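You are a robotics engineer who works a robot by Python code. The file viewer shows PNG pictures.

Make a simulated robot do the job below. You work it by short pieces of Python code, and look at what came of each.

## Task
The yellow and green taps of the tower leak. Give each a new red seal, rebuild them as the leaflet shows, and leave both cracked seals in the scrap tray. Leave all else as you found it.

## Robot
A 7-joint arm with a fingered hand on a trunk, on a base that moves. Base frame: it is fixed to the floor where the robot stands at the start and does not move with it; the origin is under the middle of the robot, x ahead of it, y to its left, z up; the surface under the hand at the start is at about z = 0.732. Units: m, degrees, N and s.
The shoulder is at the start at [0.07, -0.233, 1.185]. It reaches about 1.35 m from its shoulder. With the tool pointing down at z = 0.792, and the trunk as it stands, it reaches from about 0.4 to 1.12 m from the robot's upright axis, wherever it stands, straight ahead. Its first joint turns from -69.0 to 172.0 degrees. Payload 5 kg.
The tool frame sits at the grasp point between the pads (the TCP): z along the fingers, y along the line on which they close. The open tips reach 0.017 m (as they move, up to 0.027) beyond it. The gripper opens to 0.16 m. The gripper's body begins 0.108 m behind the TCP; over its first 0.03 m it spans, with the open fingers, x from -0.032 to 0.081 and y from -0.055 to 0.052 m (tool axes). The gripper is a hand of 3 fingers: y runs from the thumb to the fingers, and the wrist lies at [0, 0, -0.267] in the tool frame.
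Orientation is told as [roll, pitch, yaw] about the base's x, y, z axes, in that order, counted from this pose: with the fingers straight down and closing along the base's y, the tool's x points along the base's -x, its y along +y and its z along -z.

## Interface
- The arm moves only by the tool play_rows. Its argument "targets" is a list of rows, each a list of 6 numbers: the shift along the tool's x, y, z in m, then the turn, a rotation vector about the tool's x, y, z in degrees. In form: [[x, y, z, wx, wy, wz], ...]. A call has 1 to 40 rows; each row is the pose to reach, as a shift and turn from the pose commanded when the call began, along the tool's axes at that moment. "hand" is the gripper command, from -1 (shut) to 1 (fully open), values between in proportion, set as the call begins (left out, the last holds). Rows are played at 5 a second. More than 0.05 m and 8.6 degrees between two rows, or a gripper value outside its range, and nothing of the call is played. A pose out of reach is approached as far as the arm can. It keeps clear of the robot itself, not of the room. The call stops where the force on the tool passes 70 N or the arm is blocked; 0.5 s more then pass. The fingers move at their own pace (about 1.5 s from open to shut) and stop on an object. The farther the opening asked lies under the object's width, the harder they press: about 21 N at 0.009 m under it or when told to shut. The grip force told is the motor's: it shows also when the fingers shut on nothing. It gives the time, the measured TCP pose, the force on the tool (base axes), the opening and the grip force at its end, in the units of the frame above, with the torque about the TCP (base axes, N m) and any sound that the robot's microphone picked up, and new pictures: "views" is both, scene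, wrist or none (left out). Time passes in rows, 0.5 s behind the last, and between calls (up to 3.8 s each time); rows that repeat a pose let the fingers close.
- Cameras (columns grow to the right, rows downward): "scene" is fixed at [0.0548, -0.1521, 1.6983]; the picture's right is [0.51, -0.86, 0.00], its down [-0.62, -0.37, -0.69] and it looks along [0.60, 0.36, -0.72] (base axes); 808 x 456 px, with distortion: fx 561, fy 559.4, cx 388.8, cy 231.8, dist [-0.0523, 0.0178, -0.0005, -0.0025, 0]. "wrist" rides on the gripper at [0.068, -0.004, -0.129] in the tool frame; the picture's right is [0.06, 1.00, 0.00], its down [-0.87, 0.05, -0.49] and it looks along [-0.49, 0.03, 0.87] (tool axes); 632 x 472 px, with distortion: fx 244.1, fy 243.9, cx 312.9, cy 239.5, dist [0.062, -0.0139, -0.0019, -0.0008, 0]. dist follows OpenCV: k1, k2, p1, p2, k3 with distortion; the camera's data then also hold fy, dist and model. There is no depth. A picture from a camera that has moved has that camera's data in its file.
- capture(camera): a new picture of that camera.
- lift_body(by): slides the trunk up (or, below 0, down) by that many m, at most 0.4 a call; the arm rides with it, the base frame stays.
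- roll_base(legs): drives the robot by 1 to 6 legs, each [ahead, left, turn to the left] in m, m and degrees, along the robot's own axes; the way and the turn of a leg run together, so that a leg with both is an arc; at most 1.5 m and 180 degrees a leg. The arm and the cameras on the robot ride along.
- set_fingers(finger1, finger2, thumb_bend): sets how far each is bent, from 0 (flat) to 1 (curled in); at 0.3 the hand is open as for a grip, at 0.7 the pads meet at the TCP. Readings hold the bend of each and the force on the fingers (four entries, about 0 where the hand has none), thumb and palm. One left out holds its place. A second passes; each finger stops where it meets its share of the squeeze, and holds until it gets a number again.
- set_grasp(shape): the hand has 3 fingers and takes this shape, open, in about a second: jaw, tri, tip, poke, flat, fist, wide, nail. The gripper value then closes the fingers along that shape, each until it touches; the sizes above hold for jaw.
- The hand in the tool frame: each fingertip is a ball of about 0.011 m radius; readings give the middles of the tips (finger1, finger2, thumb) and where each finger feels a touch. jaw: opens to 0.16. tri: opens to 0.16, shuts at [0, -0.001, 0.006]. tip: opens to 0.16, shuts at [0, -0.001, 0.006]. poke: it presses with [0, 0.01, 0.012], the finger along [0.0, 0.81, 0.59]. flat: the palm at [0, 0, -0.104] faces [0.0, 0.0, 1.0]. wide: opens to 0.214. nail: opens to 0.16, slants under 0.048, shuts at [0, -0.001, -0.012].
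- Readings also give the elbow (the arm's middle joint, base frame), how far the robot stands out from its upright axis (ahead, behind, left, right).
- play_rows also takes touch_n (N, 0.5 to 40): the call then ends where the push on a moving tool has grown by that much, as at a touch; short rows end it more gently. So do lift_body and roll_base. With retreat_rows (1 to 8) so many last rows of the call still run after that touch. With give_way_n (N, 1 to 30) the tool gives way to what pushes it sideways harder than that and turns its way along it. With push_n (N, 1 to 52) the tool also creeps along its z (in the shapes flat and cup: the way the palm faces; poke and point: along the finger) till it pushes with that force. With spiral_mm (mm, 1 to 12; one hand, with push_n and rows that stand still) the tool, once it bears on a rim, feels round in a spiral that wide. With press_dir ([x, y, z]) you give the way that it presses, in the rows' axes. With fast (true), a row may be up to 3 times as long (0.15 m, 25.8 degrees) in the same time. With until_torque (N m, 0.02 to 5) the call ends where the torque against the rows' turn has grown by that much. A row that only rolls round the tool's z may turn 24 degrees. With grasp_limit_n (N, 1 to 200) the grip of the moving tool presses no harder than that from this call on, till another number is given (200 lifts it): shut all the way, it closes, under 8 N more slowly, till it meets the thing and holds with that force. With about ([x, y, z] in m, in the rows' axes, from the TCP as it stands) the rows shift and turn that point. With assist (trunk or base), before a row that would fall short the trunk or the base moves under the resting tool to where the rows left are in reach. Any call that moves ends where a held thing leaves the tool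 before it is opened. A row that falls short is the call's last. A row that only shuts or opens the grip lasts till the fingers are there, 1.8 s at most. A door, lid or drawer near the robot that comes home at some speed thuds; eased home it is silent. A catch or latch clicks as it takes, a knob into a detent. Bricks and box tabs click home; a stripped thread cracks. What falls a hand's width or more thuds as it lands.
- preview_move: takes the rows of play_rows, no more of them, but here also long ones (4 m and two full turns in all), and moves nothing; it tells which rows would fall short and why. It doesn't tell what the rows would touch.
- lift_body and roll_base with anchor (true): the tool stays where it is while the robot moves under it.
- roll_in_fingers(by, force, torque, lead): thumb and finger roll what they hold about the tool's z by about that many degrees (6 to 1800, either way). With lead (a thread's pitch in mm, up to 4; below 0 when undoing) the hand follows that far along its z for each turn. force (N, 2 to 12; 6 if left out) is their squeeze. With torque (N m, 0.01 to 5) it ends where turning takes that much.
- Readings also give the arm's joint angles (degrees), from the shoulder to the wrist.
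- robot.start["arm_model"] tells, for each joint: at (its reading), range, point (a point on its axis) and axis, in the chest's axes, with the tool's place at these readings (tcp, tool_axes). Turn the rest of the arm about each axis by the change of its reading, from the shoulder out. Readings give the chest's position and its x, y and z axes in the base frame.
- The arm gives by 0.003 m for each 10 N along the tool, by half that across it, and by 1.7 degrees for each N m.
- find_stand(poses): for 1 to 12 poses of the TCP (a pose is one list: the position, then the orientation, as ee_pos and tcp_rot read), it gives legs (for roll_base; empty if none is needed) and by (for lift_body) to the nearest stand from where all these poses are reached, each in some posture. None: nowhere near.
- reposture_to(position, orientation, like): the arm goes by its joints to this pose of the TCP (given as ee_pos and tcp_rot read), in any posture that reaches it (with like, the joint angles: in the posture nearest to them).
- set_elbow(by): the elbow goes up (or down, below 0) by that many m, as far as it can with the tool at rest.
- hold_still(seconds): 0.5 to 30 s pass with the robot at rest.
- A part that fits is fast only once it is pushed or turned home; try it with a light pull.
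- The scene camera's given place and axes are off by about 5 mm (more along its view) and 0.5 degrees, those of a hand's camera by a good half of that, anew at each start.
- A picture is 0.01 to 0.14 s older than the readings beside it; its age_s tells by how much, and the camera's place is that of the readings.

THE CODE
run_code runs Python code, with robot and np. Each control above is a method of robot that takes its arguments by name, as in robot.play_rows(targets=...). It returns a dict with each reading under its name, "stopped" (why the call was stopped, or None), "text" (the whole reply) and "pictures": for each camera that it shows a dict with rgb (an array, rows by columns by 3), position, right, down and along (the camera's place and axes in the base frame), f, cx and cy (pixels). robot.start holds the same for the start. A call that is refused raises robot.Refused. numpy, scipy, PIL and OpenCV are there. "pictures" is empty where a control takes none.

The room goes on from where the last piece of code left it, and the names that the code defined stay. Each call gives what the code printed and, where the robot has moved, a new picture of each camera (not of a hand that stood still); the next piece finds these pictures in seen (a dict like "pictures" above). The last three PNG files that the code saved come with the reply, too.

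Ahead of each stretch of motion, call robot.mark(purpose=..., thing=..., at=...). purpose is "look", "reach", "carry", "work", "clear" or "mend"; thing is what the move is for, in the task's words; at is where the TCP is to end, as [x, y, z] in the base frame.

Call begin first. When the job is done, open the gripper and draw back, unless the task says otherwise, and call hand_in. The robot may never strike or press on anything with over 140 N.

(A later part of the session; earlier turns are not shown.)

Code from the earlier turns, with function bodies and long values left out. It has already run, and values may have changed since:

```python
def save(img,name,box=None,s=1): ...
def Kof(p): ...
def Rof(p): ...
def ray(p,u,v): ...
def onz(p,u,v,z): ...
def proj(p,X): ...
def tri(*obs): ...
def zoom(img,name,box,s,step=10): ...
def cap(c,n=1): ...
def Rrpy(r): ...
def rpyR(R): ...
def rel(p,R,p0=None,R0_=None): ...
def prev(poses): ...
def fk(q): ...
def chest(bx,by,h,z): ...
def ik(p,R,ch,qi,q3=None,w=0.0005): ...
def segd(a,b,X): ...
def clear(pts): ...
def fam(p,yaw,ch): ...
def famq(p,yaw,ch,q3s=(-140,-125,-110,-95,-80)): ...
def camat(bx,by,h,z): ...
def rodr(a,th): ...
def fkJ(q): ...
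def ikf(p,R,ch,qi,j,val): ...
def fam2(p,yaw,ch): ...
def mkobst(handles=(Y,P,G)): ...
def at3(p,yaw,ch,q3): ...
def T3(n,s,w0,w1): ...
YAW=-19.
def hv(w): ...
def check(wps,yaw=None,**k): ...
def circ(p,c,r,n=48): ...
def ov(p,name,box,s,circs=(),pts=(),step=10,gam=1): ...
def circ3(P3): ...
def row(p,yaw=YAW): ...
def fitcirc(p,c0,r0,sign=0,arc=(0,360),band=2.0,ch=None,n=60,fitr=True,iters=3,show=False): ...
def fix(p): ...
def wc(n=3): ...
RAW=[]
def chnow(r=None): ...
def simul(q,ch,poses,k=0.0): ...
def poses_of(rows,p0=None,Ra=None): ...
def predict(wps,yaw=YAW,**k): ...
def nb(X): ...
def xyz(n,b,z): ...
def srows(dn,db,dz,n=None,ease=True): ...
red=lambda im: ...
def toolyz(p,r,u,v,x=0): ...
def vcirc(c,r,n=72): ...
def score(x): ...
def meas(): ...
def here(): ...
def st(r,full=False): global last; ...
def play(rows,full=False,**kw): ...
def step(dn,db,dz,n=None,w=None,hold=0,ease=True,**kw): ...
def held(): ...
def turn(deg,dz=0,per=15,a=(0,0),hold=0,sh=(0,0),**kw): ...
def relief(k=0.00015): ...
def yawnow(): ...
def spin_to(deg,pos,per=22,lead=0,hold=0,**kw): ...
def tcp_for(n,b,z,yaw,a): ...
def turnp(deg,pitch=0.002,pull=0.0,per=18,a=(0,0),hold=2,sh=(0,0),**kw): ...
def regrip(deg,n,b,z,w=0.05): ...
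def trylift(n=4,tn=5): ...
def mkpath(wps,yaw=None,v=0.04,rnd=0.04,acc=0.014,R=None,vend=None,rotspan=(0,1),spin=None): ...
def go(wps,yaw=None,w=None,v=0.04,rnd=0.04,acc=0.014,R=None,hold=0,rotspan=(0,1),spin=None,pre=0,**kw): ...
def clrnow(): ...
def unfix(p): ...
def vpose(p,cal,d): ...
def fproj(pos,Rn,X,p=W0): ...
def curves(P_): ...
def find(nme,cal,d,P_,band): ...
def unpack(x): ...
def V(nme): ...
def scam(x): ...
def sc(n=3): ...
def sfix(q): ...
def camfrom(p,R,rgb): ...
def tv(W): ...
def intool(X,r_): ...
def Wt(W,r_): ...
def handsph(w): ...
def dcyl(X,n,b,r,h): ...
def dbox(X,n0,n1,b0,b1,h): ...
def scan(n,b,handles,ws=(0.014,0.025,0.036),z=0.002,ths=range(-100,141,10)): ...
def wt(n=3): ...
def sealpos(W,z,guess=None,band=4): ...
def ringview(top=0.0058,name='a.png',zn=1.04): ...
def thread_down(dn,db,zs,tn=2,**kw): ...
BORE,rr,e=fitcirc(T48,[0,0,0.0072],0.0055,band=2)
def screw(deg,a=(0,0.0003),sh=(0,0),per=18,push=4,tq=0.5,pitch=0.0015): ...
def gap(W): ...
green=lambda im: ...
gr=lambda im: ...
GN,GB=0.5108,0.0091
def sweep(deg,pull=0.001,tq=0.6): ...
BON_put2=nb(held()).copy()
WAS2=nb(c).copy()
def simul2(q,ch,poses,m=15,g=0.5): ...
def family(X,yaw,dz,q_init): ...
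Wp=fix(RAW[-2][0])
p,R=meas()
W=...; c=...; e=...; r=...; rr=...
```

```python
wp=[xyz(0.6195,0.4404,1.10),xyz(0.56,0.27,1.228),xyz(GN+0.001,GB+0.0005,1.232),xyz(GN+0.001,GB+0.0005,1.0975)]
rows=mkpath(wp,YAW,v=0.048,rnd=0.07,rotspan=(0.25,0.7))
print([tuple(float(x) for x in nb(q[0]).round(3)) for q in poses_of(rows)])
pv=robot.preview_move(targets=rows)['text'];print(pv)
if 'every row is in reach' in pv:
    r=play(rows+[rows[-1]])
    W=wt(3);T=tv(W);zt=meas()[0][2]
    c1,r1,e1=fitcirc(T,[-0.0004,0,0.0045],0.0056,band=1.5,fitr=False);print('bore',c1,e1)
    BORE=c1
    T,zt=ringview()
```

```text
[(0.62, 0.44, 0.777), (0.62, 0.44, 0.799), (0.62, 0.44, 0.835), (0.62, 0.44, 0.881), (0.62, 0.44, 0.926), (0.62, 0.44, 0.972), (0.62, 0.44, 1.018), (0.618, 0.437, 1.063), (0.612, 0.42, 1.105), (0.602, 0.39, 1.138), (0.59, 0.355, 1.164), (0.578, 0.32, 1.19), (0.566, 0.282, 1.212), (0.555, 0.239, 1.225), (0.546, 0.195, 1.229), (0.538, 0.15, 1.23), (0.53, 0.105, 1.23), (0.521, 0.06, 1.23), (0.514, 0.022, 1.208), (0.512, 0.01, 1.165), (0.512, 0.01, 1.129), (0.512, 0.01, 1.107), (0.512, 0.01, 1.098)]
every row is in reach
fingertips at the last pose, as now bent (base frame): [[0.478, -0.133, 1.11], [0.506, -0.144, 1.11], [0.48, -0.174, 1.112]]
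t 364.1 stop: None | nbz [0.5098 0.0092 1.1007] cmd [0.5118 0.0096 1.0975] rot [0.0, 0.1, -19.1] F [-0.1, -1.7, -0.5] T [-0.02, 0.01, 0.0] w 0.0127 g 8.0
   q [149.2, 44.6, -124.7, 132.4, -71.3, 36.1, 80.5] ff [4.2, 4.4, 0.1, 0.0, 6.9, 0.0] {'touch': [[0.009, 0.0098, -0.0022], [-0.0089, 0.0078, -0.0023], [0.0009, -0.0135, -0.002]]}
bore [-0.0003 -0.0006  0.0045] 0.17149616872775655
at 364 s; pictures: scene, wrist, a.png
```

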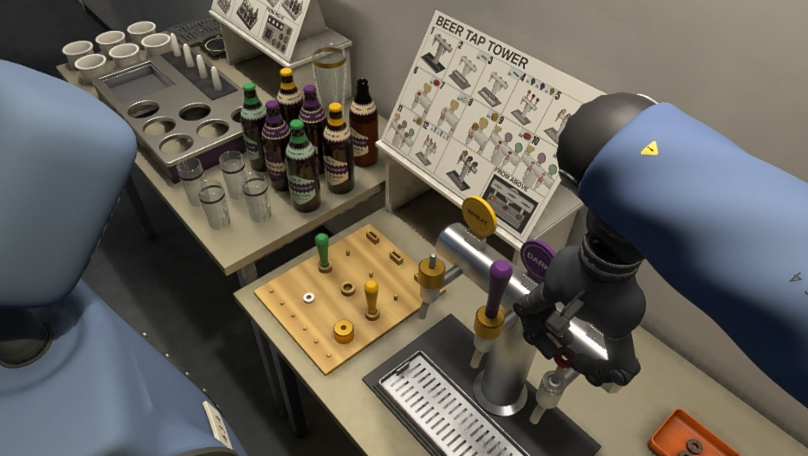

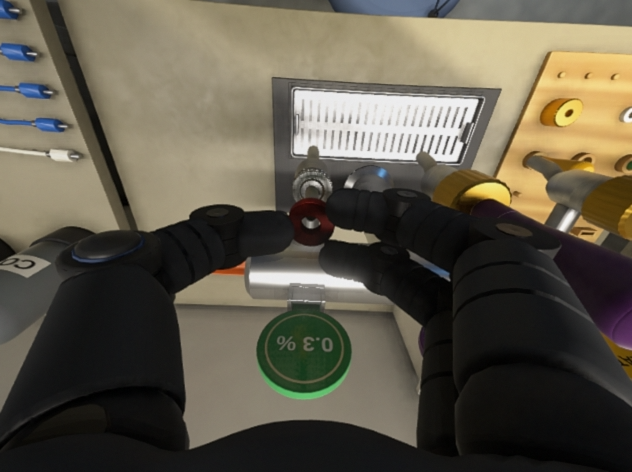

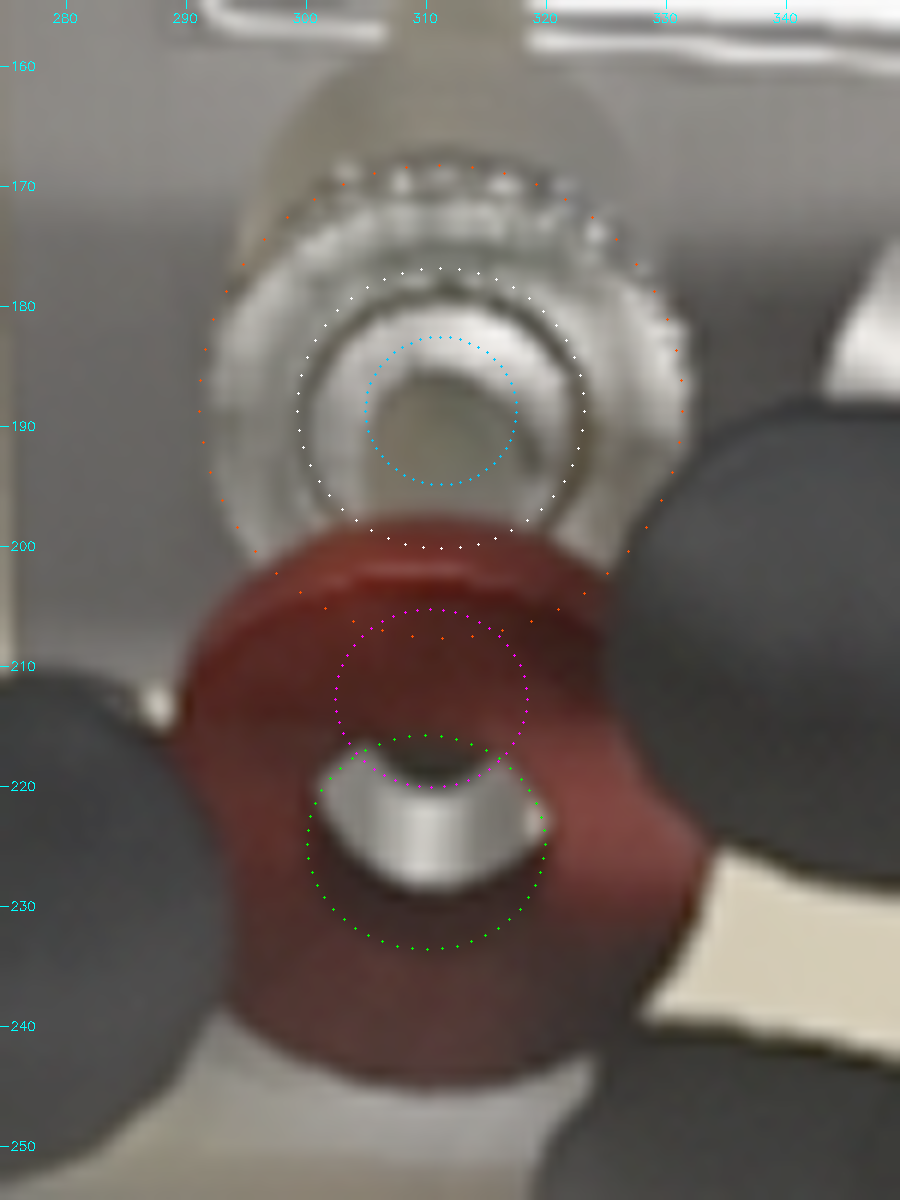

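```python
r=thread_down(0.001,0.0003,[0.002,0.005,0.008,0.011,0.015,0.02,0.025,0.03,0.035,0.04,0.044,0.048,0.051,0.053,0.055,0.057],tn=3.5)
W=wt(3)
ov(W,'a.png',(265,175,365,285),9,[(xyz(GN,GB,1.048),0.0135),(xyz(GN,GB,1.040),0.016)],gam=0.7)
```

```text
t 368.1 stop: stopped in row 16: the force on the tool changed by as much as was asked; the commanded pose now lies on the row's line, as far along as the tool got | nbz [0.5113 0.0083 1.0427] cmd [0.5128 0.0099 1.0427] rot [-0.1, 0.1, -19.1] F [0.4, -0.8, 1.2] T [-0.02, 0.02, 0.03] w 0.0121 g 8.1
   q [144.5, 45.0, -126.1, 134.7, -68.8, 29.7, 82.6] ff [4.0, 4.4, 0.0, 0.0, 8.1, 0.0] {'touch': [[0.0091, 0.0088, -0.0023], [-0.0092, 0.0077, -0.0015], [-0.0001, -0.0129, -0.0016]]}
at 368 s; pictures: scene, wrist, a.png
```

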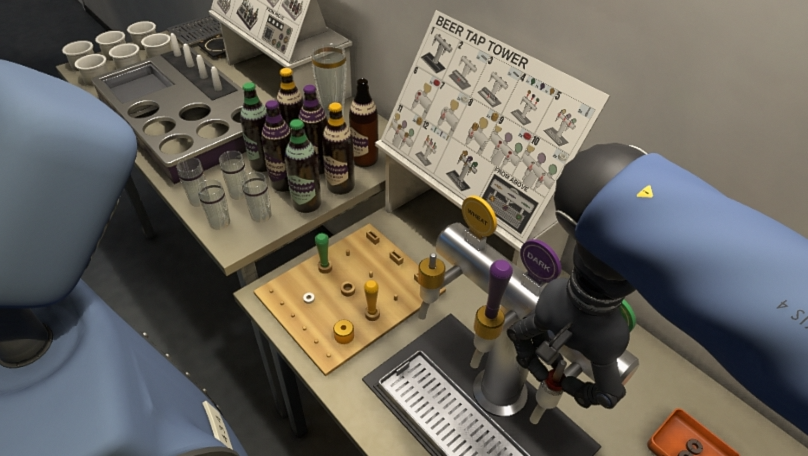

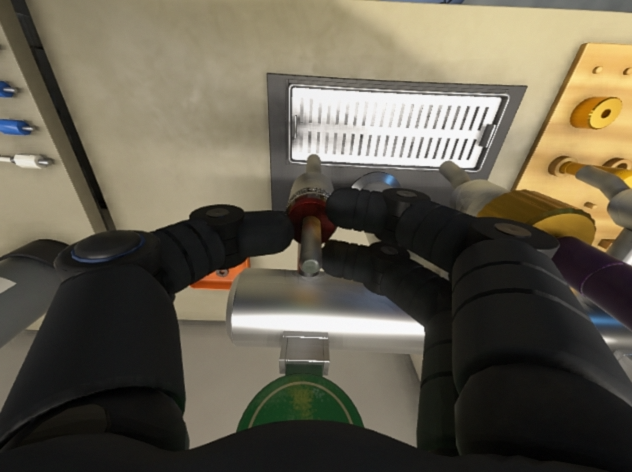

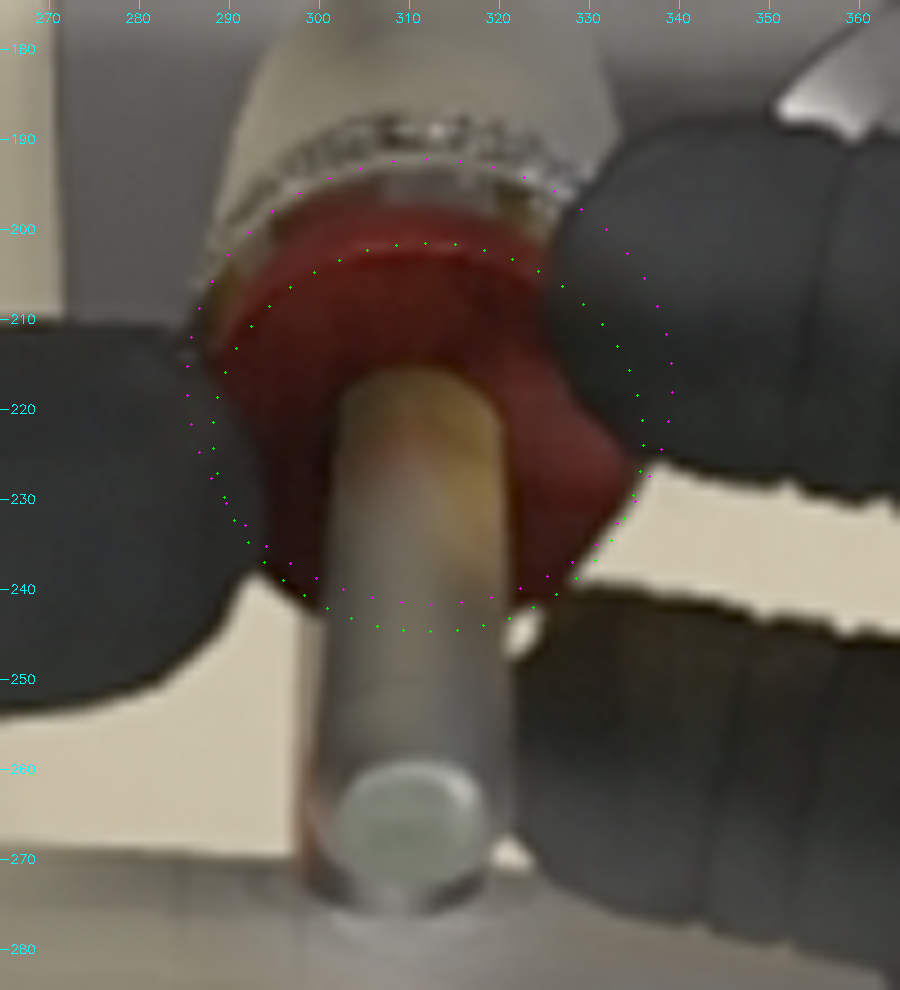

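```python
robot.mark(purpose='clear',thing='new red seal',at=[float(x) for x in xyz(GN,GB,1.12)])
play([[0]*6]*2,hand=hv(0.037))
Wk=wt(2);ov(Wk,'b.png',(265,175,365,285),8,[(xyz(GN,GB,1.048),0.0135),(xyz(GN,GB,1.040),0.016)],gam=0.7)
robot.mark(purpose='reach',thing='green tap washer',at=[float(x) for x in xyz(*WAS2[:2],0.7355)])
wp=[xyz(0.512,0.0099,1.228),xyz(0.485,0.25,1.222),xyz(0.455,0.546,0.98),xyz(0.455,0.546,0.757)]
r=go(wp,YAW,v=0.048,rnd=0.075,hold=1)
W=wt(3);c,rr,e=fitcirc(W,xyz(*WAS2[:2],0.742),0.012,band=3,arc=(-100,100),fitr=False);print(nb(c),e)
ov(W,'a.png',(270,160,360,260),8,[(c,0.012)],gam=0.7)
```

```text
t 369.6 stop: None | nbz [0.5113 0.0084 1.0423] cmd [0.5128 0.0099 1.0427] rot [0.0, 0.1, -19.1] F [0.5, 0.0, -0.3] T [0.01, 0.0, 0.02] w 0.0348 g 0.1
   q [144.5, 45.0, -126.1, 134.7, -68.8, 29.7, 82.6] ff [0.0, 0.0, 0.0, 0.0, 0.0, 0.1] {'mean force': [0.24, -0.06, 0.25]}
t 375.5 stop: None | nbz [0.4549 0.5451 0.76  ] cmd [0.455 0.546 0.757] rot [-0.1, 0.0, -19.1] F [-0.4, -0.1, -0.2] T [-0.01, -0.01, -0.02] w 0.0351 g 0.0
   q [112.0, -16.4, -116.6, 108.4, -52.6, 10.3, 122.6] ff [0.0, 0.1, 0.0, 0.1, 0.0, 0.0] 
[0.454  0.5445 0.742 ] 0.05032730998155712
at 376 s; pictures: scene, wrist, b.png, a.png
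```

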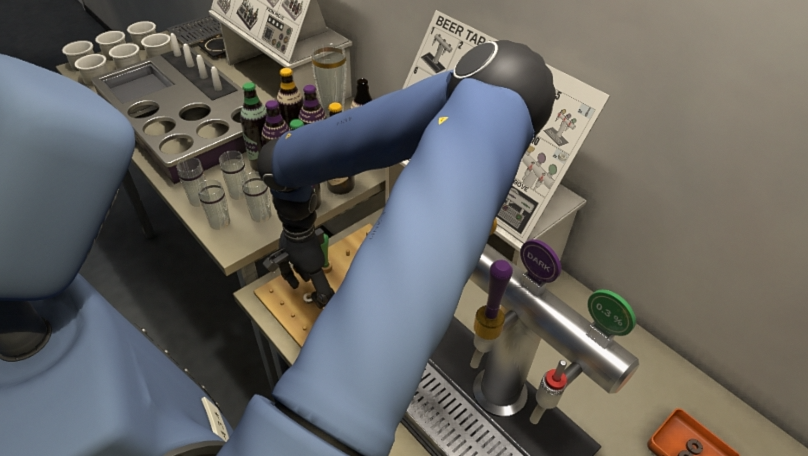

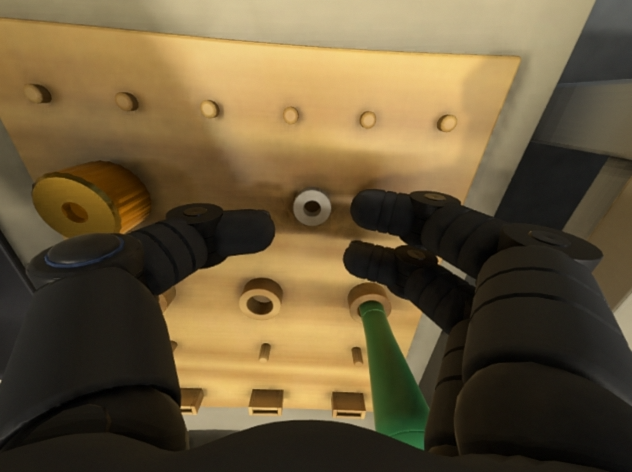

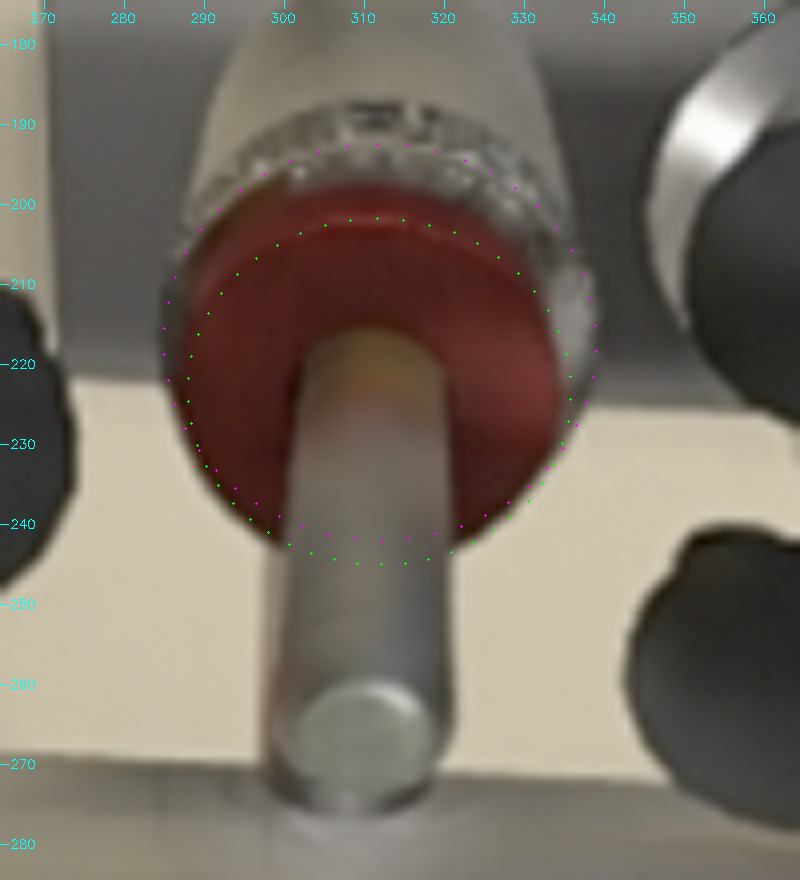

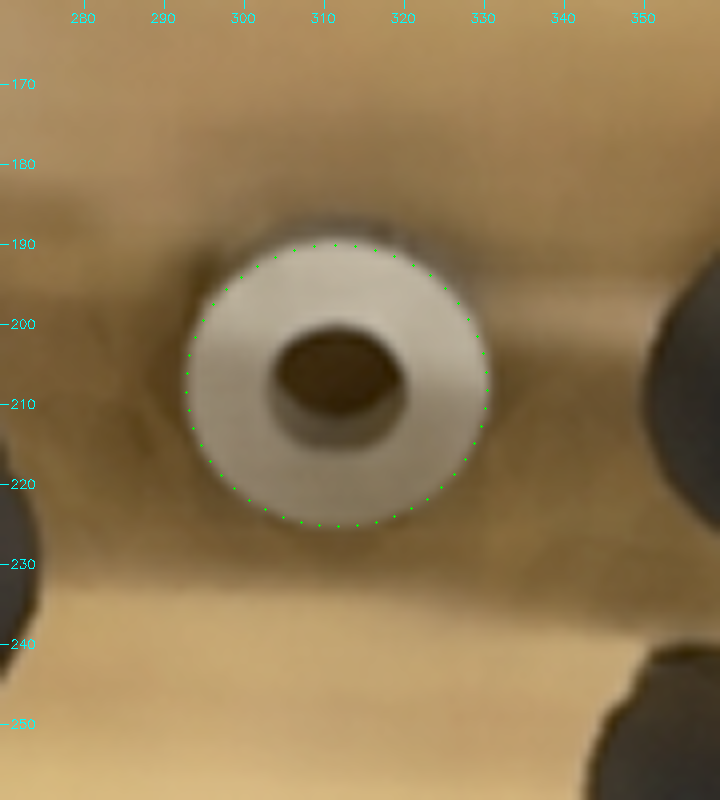

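```python
r=thread_down(-0.0008,-0.0005,[0.004,0.009,0.014,0.018,0.0205,0.022],tn=3)
if meas()[0][2]<0.7372:
    r=play([[0]*6]*4,hand=-1,grasp_limit_n=8);held()
    W=wt(3);T=tv(W);zt=meas()[0][2]
    c1,r1,e1=fitcirc(T,[0,0,0.742-zt],0.0056,band=2,fitr=False);print('bore',c1,e1)
    ov(T,'a.png',(270,185,355,265),11,[(c1,0.0056),(c1,0.012)],gam=0.6)
```

```text
t 377.1 stop: None | nbz [0.4522 0.5448 0.7348] cmd [0.4542 0.5455 0.735 ] rot [-0.1, 0.1, -19.1] F [-0.4, 0.0, -0.5] T [0.0, -0.03, -0.01] w 0.0351 g 0.1
   q [107.5, -15.9, -115.8, 107.4, -56.1, 7.4, 121.0] ff [0.1, 0.0, 0.1, 0.0, 0.1, 0.0] 
t 379.2 stop: None | nbz [0.4549 0.545  0.7357] cmd [0.4542 0.5455 0.735 ] rot [-0.1, 0.1, -19.1] F [-0.8, -0.5, 1.6] T [0.02, 0.03, -0.01] w 0.0073 g 5.7
   q [107.6, -15.8, -115.8, 107.4, -56.1, 7.5, 121.0] ff [6.2, 2.8, 0.0, 0.0, 6.6, 0.0] {'mean force': [0.07, 0.0, 0.92], 'touch': [[0.0093, 0.0087, -0.0008], [-0.0091, 0.0041, -0.002], [0.003, -0.0113, -0.0024]]}
tips centre [0.0024 0.0007] r 0.0093 nbz [0.4524 0.5457 0.7302] [[0.0149, 0.0168, -0.0104], [-0.0149, 0.0114, -0.012], [0.0003, -0.0195, -0.0129]] [[0.0093, 0.0087, -0.0008], [-0.0091, 0.0041, -0.002], [0.003, -0.0113, -0.0024]]
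bore [-0.0018  0.0007  0.0063] 0.06910673129663794
at 379 s; pictures: scene, wrist, a.png
```

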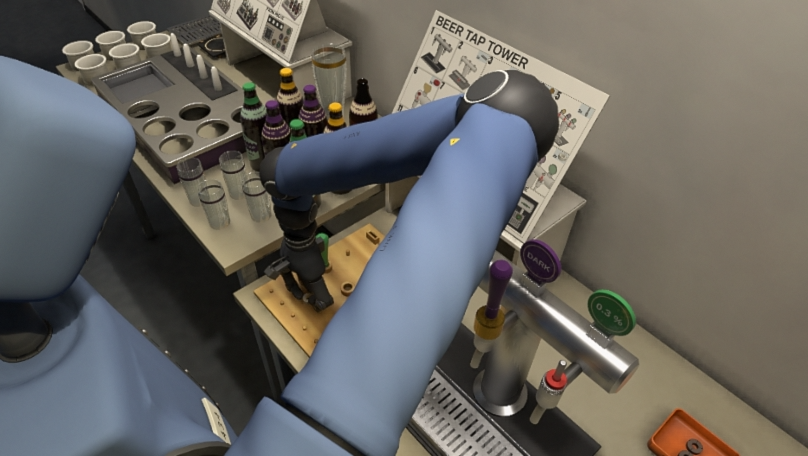

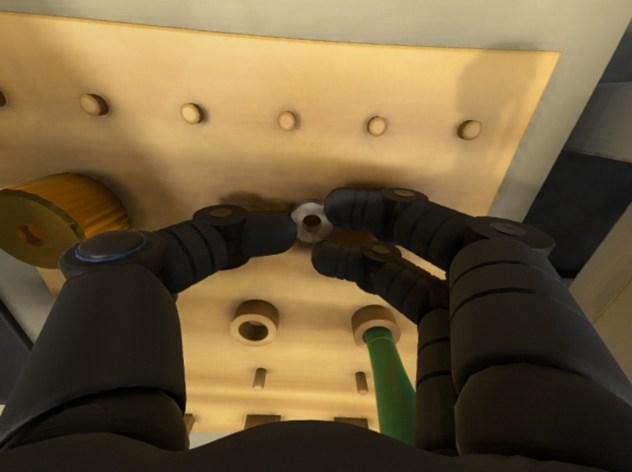

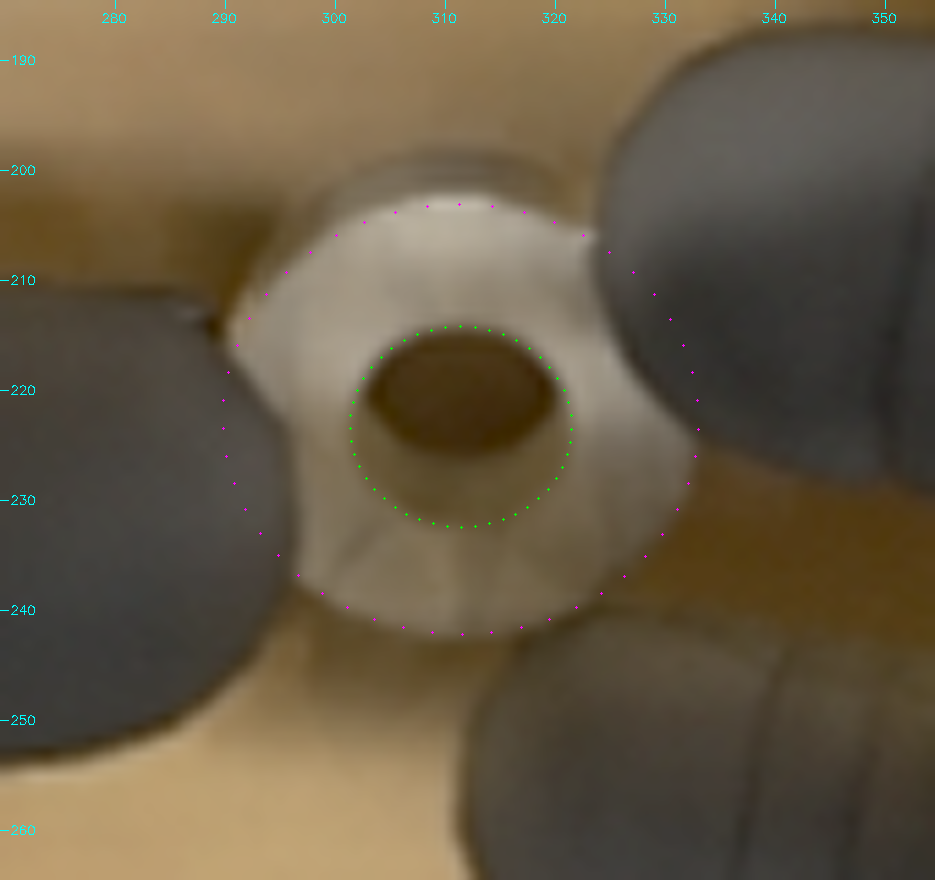

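```python
robot.mark(purpose='carry',thing='green tap washer',at=[float(x) for x in xyz(GN+0.0018,GB-0.0007,1.052)])
wp=[xyz(0.4545,0.5455,0.98),xyz(0.485,0.25,1.222),xyz(GN+0.003,GB,1.23),xyz(GN+0.003,GB,1.0965)]
r=go(wp,YAW,v=0.048,rnd=0.07,hold=1)
W=wt(3);T=tv(W);zt=meas()[0][2]
c1,r1,e1=fitcirc(T,c1,0.0056,band=1.5,fitr=False);print('bore',c1,e1)
BORE=c1
T,zt=ringview(zn=1.048)
c2,r2,e2=fitcirc(T,[c1[0],c1[1],1.048-zt],0.0133,ch=red,sign=-1,band=3,arc=((75,120),(240,290)),fitr=False);print('seal',c2,e2)
```

```text
t 385.4 stop: None | nbz [0.514  0.0076 1.0983] cmd [0.5138 0.0091 1.0965] rot [0.0, -0.1, -19.1] F [-0.1, -1.0, -1.0] T [-0.03, 0.02, -0.01] w 0.0074 g 5.9
   q [148.3, 44.8, -123.9, 132.1, -72.1, 35.4, 80.0] ff [6.4, 2.0, 0.0, 0.0, 6.5, 0.0] {'touch': [[0.0092, 0.0079, -0.0019], [-0.0091, 0.0042, -0.0007], [0.0042, -0.0123, -0.0019]]}
bore [-0.001   0.0003  0.0063] 0.12395391450597212
seal [-0.0038  0.0019 -0.0503] 0.2555526541220879
at 385 s; pictures: scene, wrist, a.png
```

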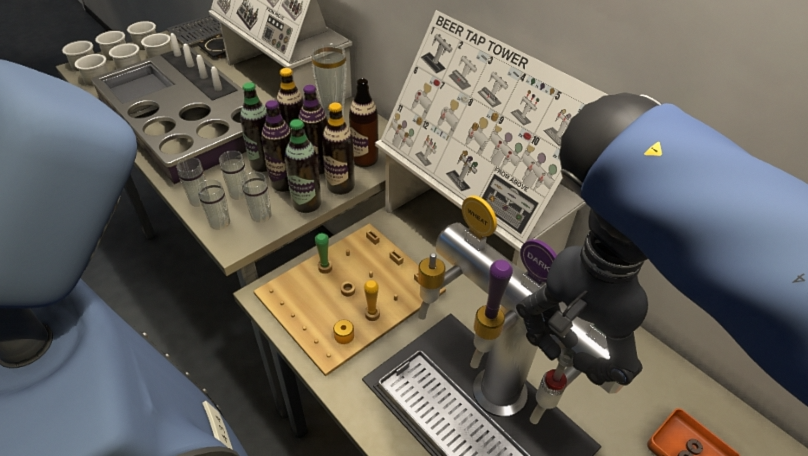

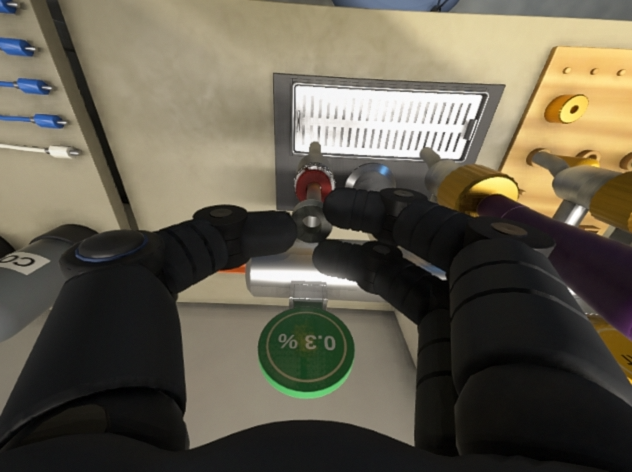

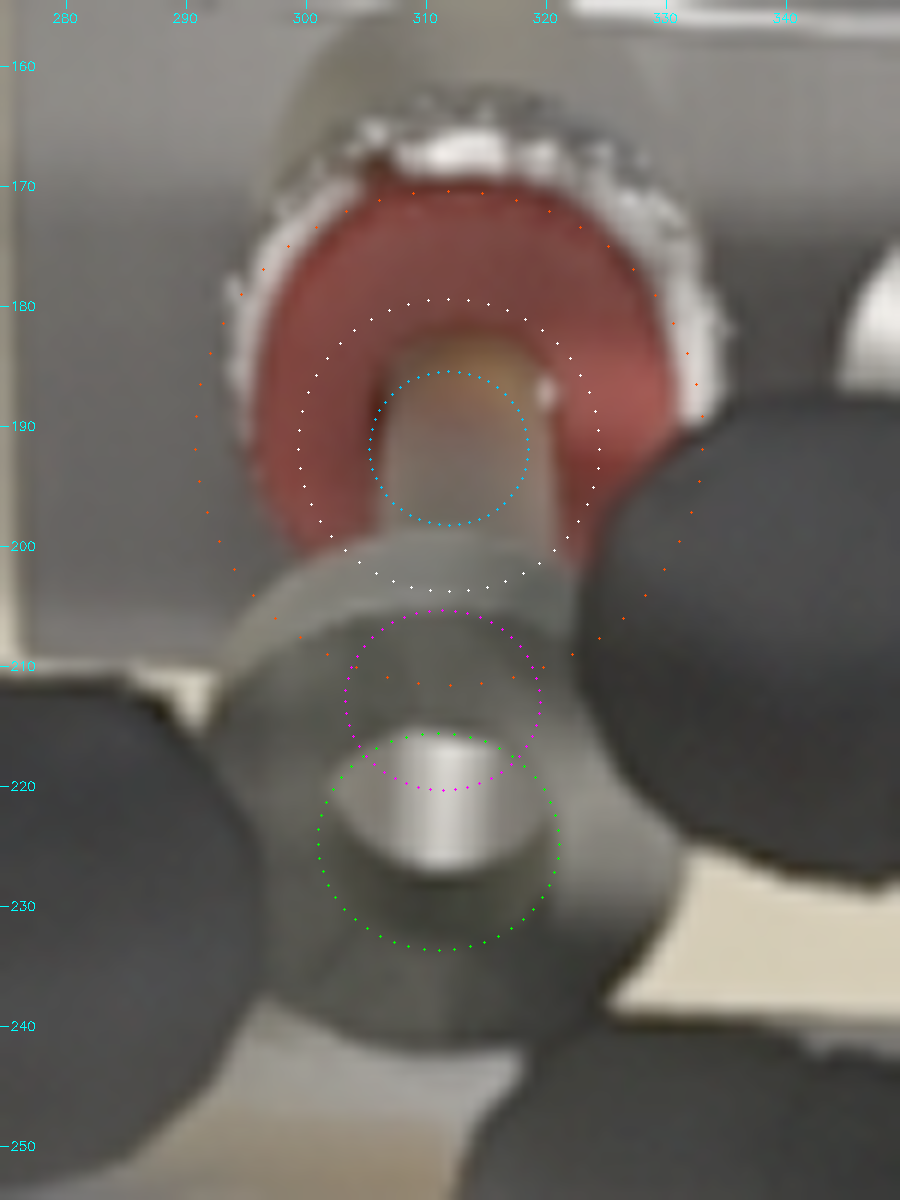

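```python
r=thread_down(-0.002,0.0011,[0.001,0.003,0.006,0.009,0.013,0.018,0.023,0.028,0.033,0.037,0.04,0.042,0.044,0.046,0.0475],tn=3.5)
W=wt(3)
ov(W,'a.png',(265,175,365,285),9,[(xyz(GN,GB,1.058),0.012),(xyz(GN,GB,1.048),0.0135)],gam=0.7)
```

```text
t 386.9 stop: stopped in row 5: the force on the tool changed by as much as was asked; the commanded pose now lies on the row's line, as far along as the tool got | nbz [0.5116 0.0101 1.0902] cmd [0.5118 0.0102 1.0902] rot [0.0, -0.1, -19.1] F [0.2, -0.1, -0.7] T [-0.01, -0.01, 0.04] w 0.0081 g 6.8
   q [147.5, 44.9, -123.6, 132.8, -71.8, 34.7, 81.0] ff [6.4, 2.8, 0.0, 0.0, 6.6, 0.0] {'touch': [[0.0095, 0.0083, -0.0014], [-0.0086, 0.0052, -0.0012], [0.0031, -0.0118, -0.0034]]}
at 387 s; pictures: scene, wrist, a.png
```

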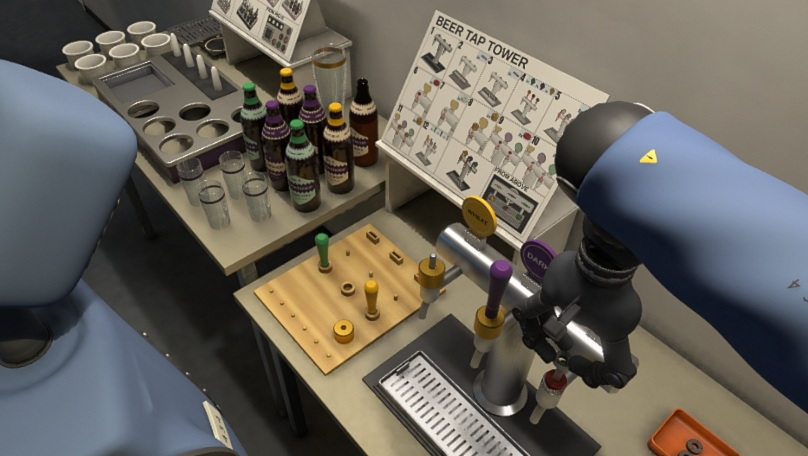

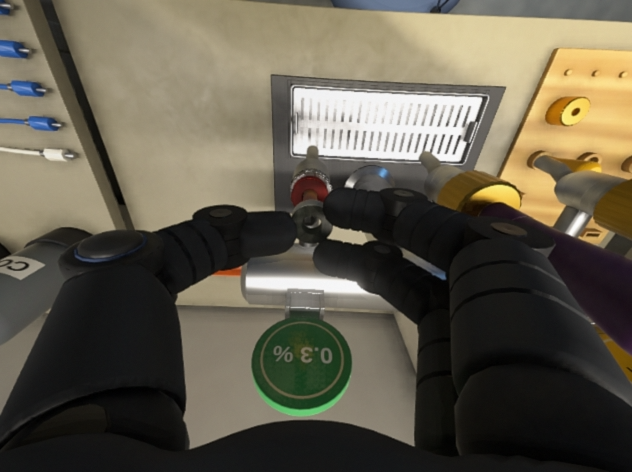

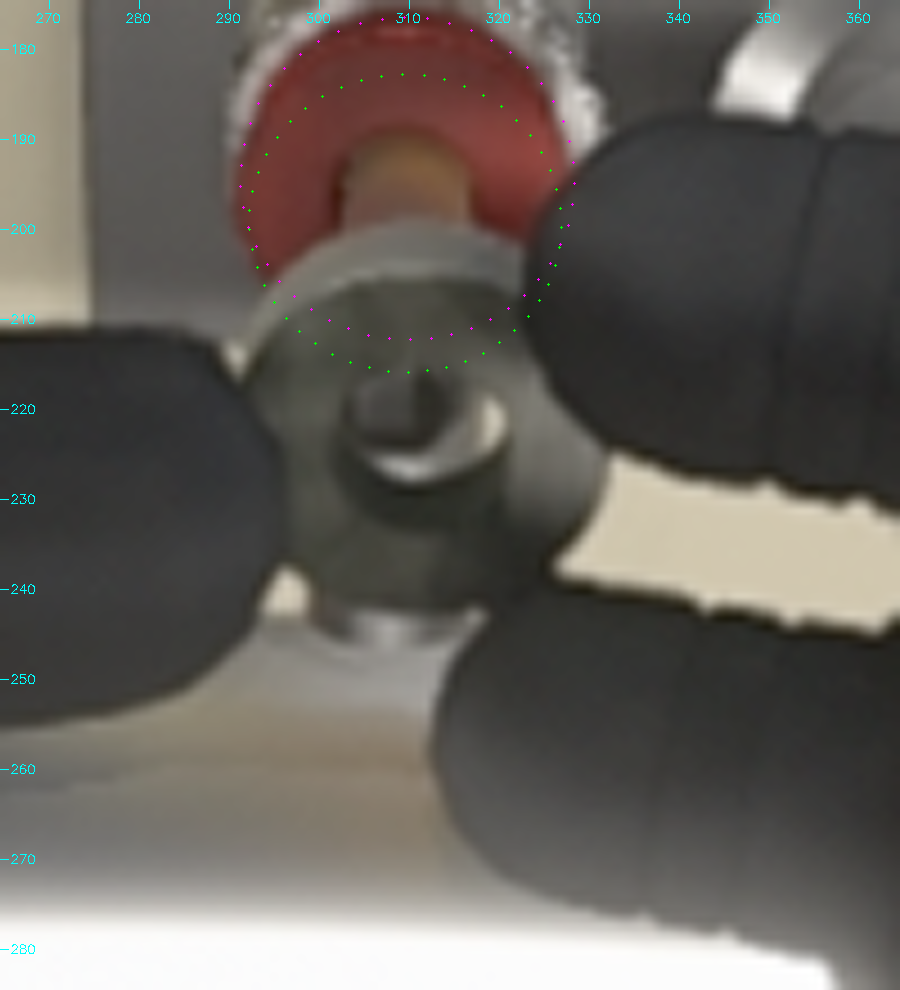

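```python
R=here()[1]
rows=[[*(R.T@xyz(0.0002,-0.0015,z)),0,0,0] for z in (0.0003,-0.001,-0.003,-0.006,-0.01,-0.015,-0.02,-0.025,-0.029,-0.033,-0.036,-0.038,-0.04,-0.0415)]
r=play(rows,touch_n=3.5)
W=wt(3)
ov(W,'a.png',(265,175,365,285),9,[(xyz(GN,GB,1.058),0.012),(xyz(GN,GB,1.048),0.0135)],gam=0.7)
```

```text
t 390.0 stop: None | nbz [0.5112 0.0086 1.0513] cmd [0.512  0.0087 1.0487] rot [0.0, -0.1, -19.1] F [0.3, -0.1, 2.7] T [-0.02, -0.01, -0.01] w 0.0078 g 6.1
   q [144.5, 45.3, -124.7, 134.6, -70.0, 30.3, 82.5] ff [5.5, 3.4, 0.1, 0.0, 7.5, 0.0] {'touch': [[0.0089, 0.008, -0.0009], [-0.0087, 0.0055, -0.0011], [0.003, -0.0117, -0.0031]]}
at 390 s; pictures: scene, wrist, a.png
```

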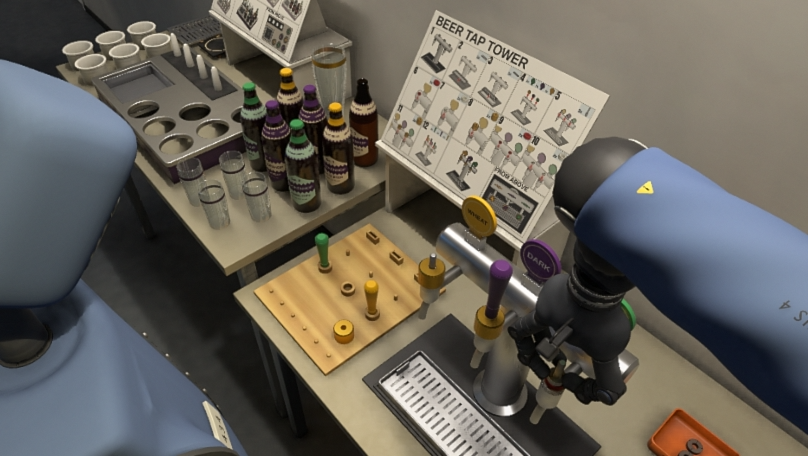

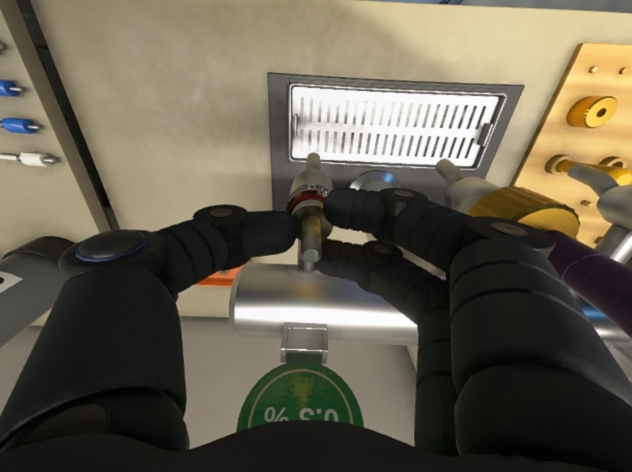

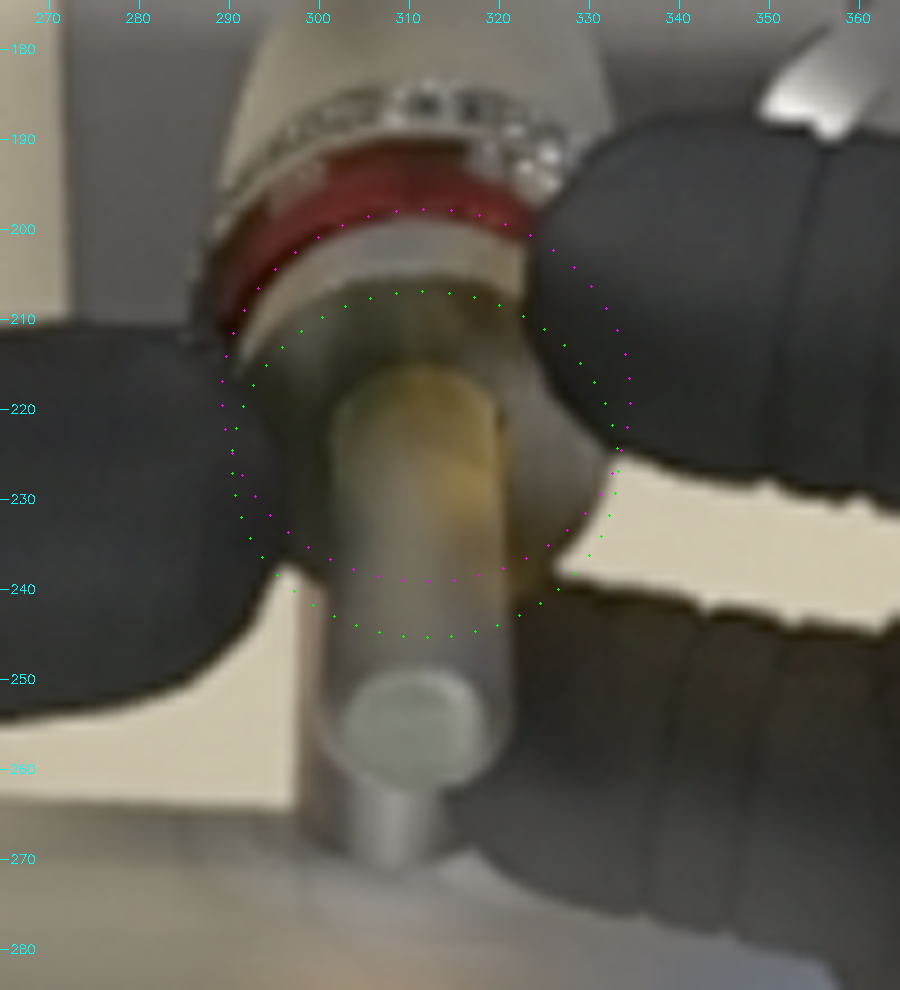

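```python
robot.mark(purpose='clear',thing='green tap washer',at=[float(x) for x in xyz(GN,GB,1.12)])
play([[0]*6]*2,hand=hv(0.037))
Wk=wt(2);ov(Wk,'b.png',(265,175,365,285),8,[(xyz(GN,GB,1.058),0.012),(xyz(GN,GB,1.048),0.0135)],gam=0.7)
robot.mark(purpose='reach',thing='green tap bonnet',at=[float(x) for x in xyz(*BON_put2[:2],0.7545)])
wp=[xyz(0.512,0.0087,1.228),xyz(0.48,0.24,1.225),xyz(0.4545,0.42,1.08),xyz(0.4545,0.42,0.885)]
r=go(wp,YAW,v=0.048,rnd=0.075)
st(robot.set_grasp(shape='tip'))
W=wt(3);c,rr,e=fitcirc(W,xyz(*BON_put2[:2],0.764),0.0187,band=3);print(nb(c),rr,e)
ov(W,'a.png',(270,120,360,220),8,[(c,rr)],gam=0.7)
print(clrnow())
```

```text
t 391.6 stop: None | nbz [0.5102 0.0095 1.0509] cmd [0.512  0.0087 1.0487] rot [0.0, -0.1, -18.9] F [-0.7, 0.3, -0.4] T [0.0, -0.01, 0.02] w 0.0369 g 0.0
   q [144.4, 45.3, -124.7, 134.6, -69.9, 30.2, 82.5] ff [0.0, 0.0, 0.0, 0.1, 0.0, 0.0] {'mean force': [0.15, -0.08, 0.67]}
t 396.0 stop: None | nbz [0.4538 0.4207 0.8867] cmd [0.4545 0.42   0.885 ] rot [-0.1, -0.2, -19.1] F [-0.4, 0.7, -0.2] T [-0.03, -0.01, -0.01] w 0.0369 g 0.0
   q [122.8, -1.5, -111.4, 123.7, -54.2, 15.7, 123.3] ff [0.1, 0.1, 0.0, 0.0, 0.0, 0.1] 
t 396.9 stop: None | nbz [0.4536 0.4209 0.8868] cmd [0.4545 0.42   0.885 ] rot [0.1, -0.1, -19.0] F [-0.4, 0.1, -0.4] T [-0.01, 0.0, -0.02] w 0.1567 g 0.0
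   q [122.8, -1.4, -111.4, 123.7, -54.2, 15.6, 123.3] ff [0.0, 0.0, 0.1, 0.1, 0.1, 0.0] 
[0.4546 0.4214 0.764 ] 0.018729678264116763 0.42009864920792045
0.20139074425638204
at 397 s; pictures: scene, wrist, b.png, a.png
```

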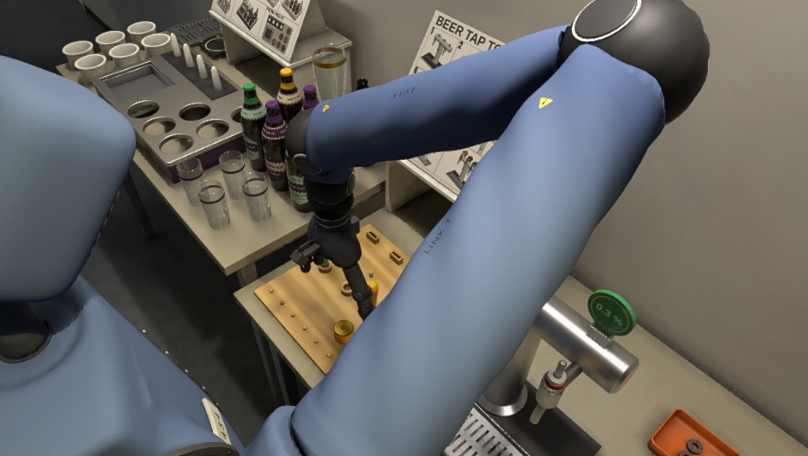

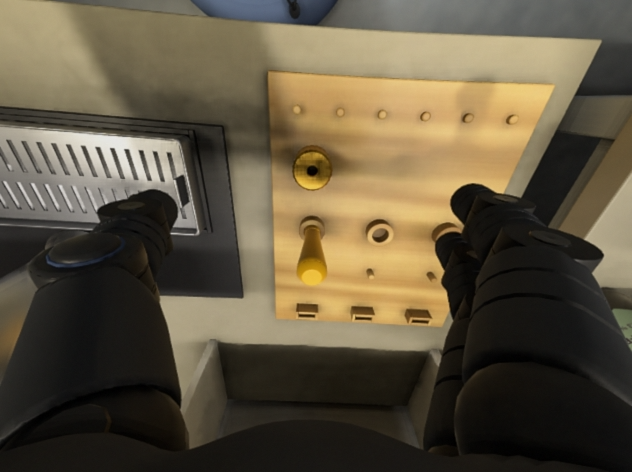

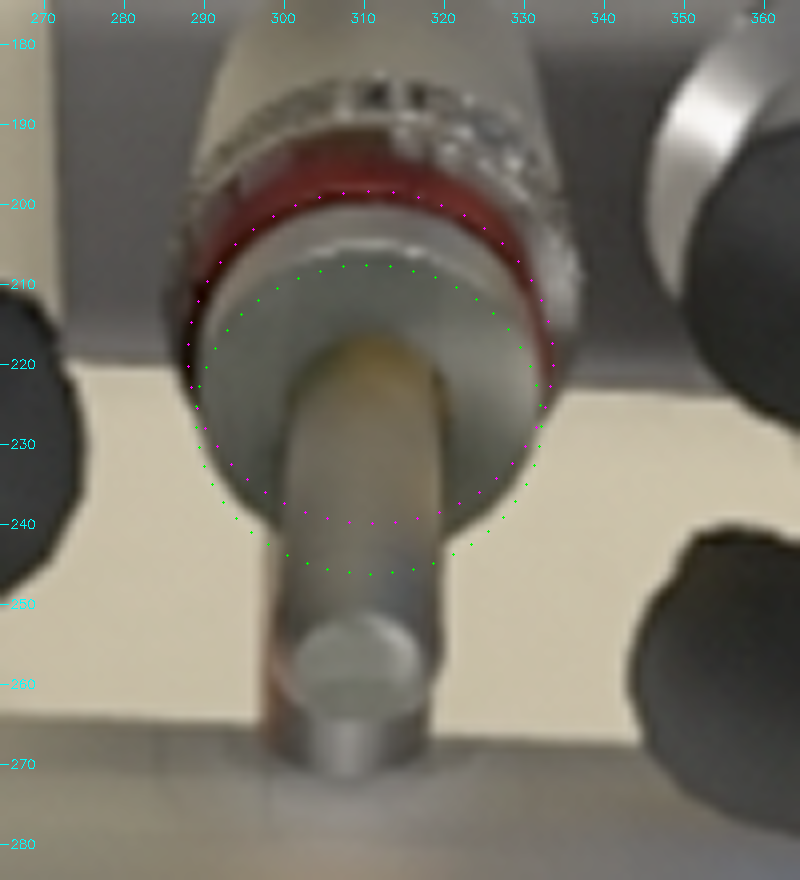

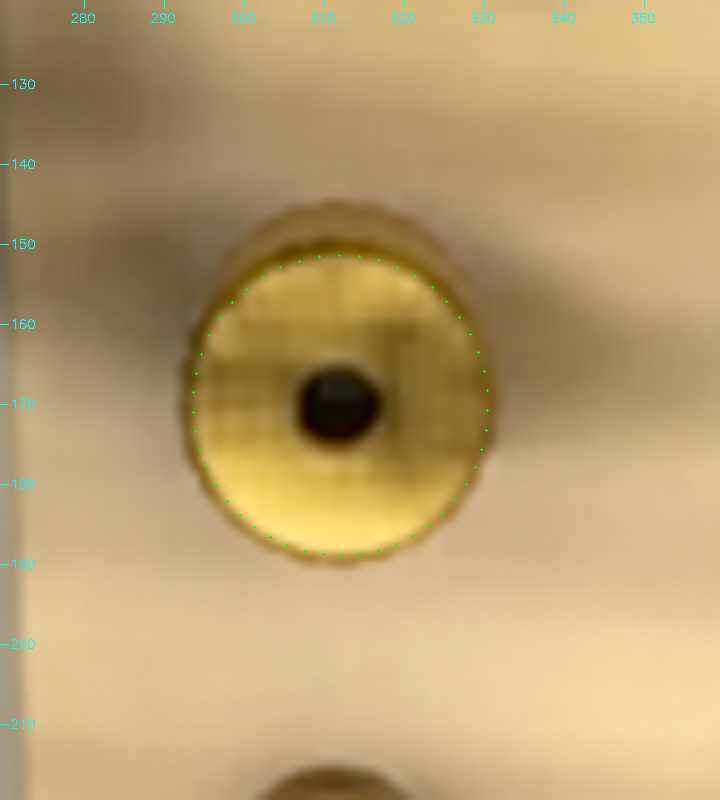

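```python
r=go([xyz(0.4548,0.4192,0.755)],YAW,w=0.057,v=0.024,acc=0.009,hold=1,grasp_limit_n=200)
print(clrnow())
if not r['stopped']:
    play([[0]*6]*3,hand=-1);held()
    W=wt(3);T=tv(W);zt=meas()[0][2]
    c1,r1,e1=fitcirc(T,[0,0.001,0.764-zt],0.0056,band=3);print('bore',c1,r1,e1)
    BC=c1
    ov(T,'a.png',(265,170,365,275),9,[(c1,r1),(c1,0.0187)],gam=0.6)
```

```text
t 399.2 stop: None | nbz [0.4534 0.4193 0.7558] cmd [0.4548 0.4192 0.755 ] rot [0.1, -0.1, -19.0] F [0.3, 0.1, -0.4] T [-0.01, -0.01, -0.03] w 0.0525 g 0.0
   q [113.1, -6.2, -120.4, 121.2, -51.0, 4.0, 121.8] ff [0.1, 0.1, 0.1, 0.1, 0.1, 0.1] 
0.13857674287898586
t 400.7 stop: None | nbz [0.4534 0.4191 0.7559] cmd [0.4548 0.4192 0.755 ] rot [0.1, -0.1, -19.0] F [0.4, -0.2, -0.1] T [0.0, 0.0, 0.03] w 0.0311 g 15.1
   q [113.1, -6.1, -120.4, 121.2, -51.0, 3.9, 121.8] ff [5.7, 6.8, 0.1, 0.0, 13.2, 0.0] {'mean force': [-0.25, -0.11, 0.26], 'touch': [[0.0093, 0.0178, 0.0056], [-0.0119, 0.0186, 0.0057], [0.0015, -0.0188, 0.0047]]}
tips centre [-0.0011  0.0007] r 0.0178 nbz [0.4545 0.4198 0.7504] [[0.0151, 0.0245, 0.0058], [-0.015, 0.0259, 0.0063], [-0.0001, -0.028, 0.0055]] [[0.0093, 0.0178, 0.0056], [-0.0119, 0.0186, 0.0057], [0.0015, -0.0188, 0.0047]]
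bore [0.0003 0.0018 0.0081] 0.0047694643258085374 0.29981278896165386
at 401 s; pictures: scene, wrist, a.png
```

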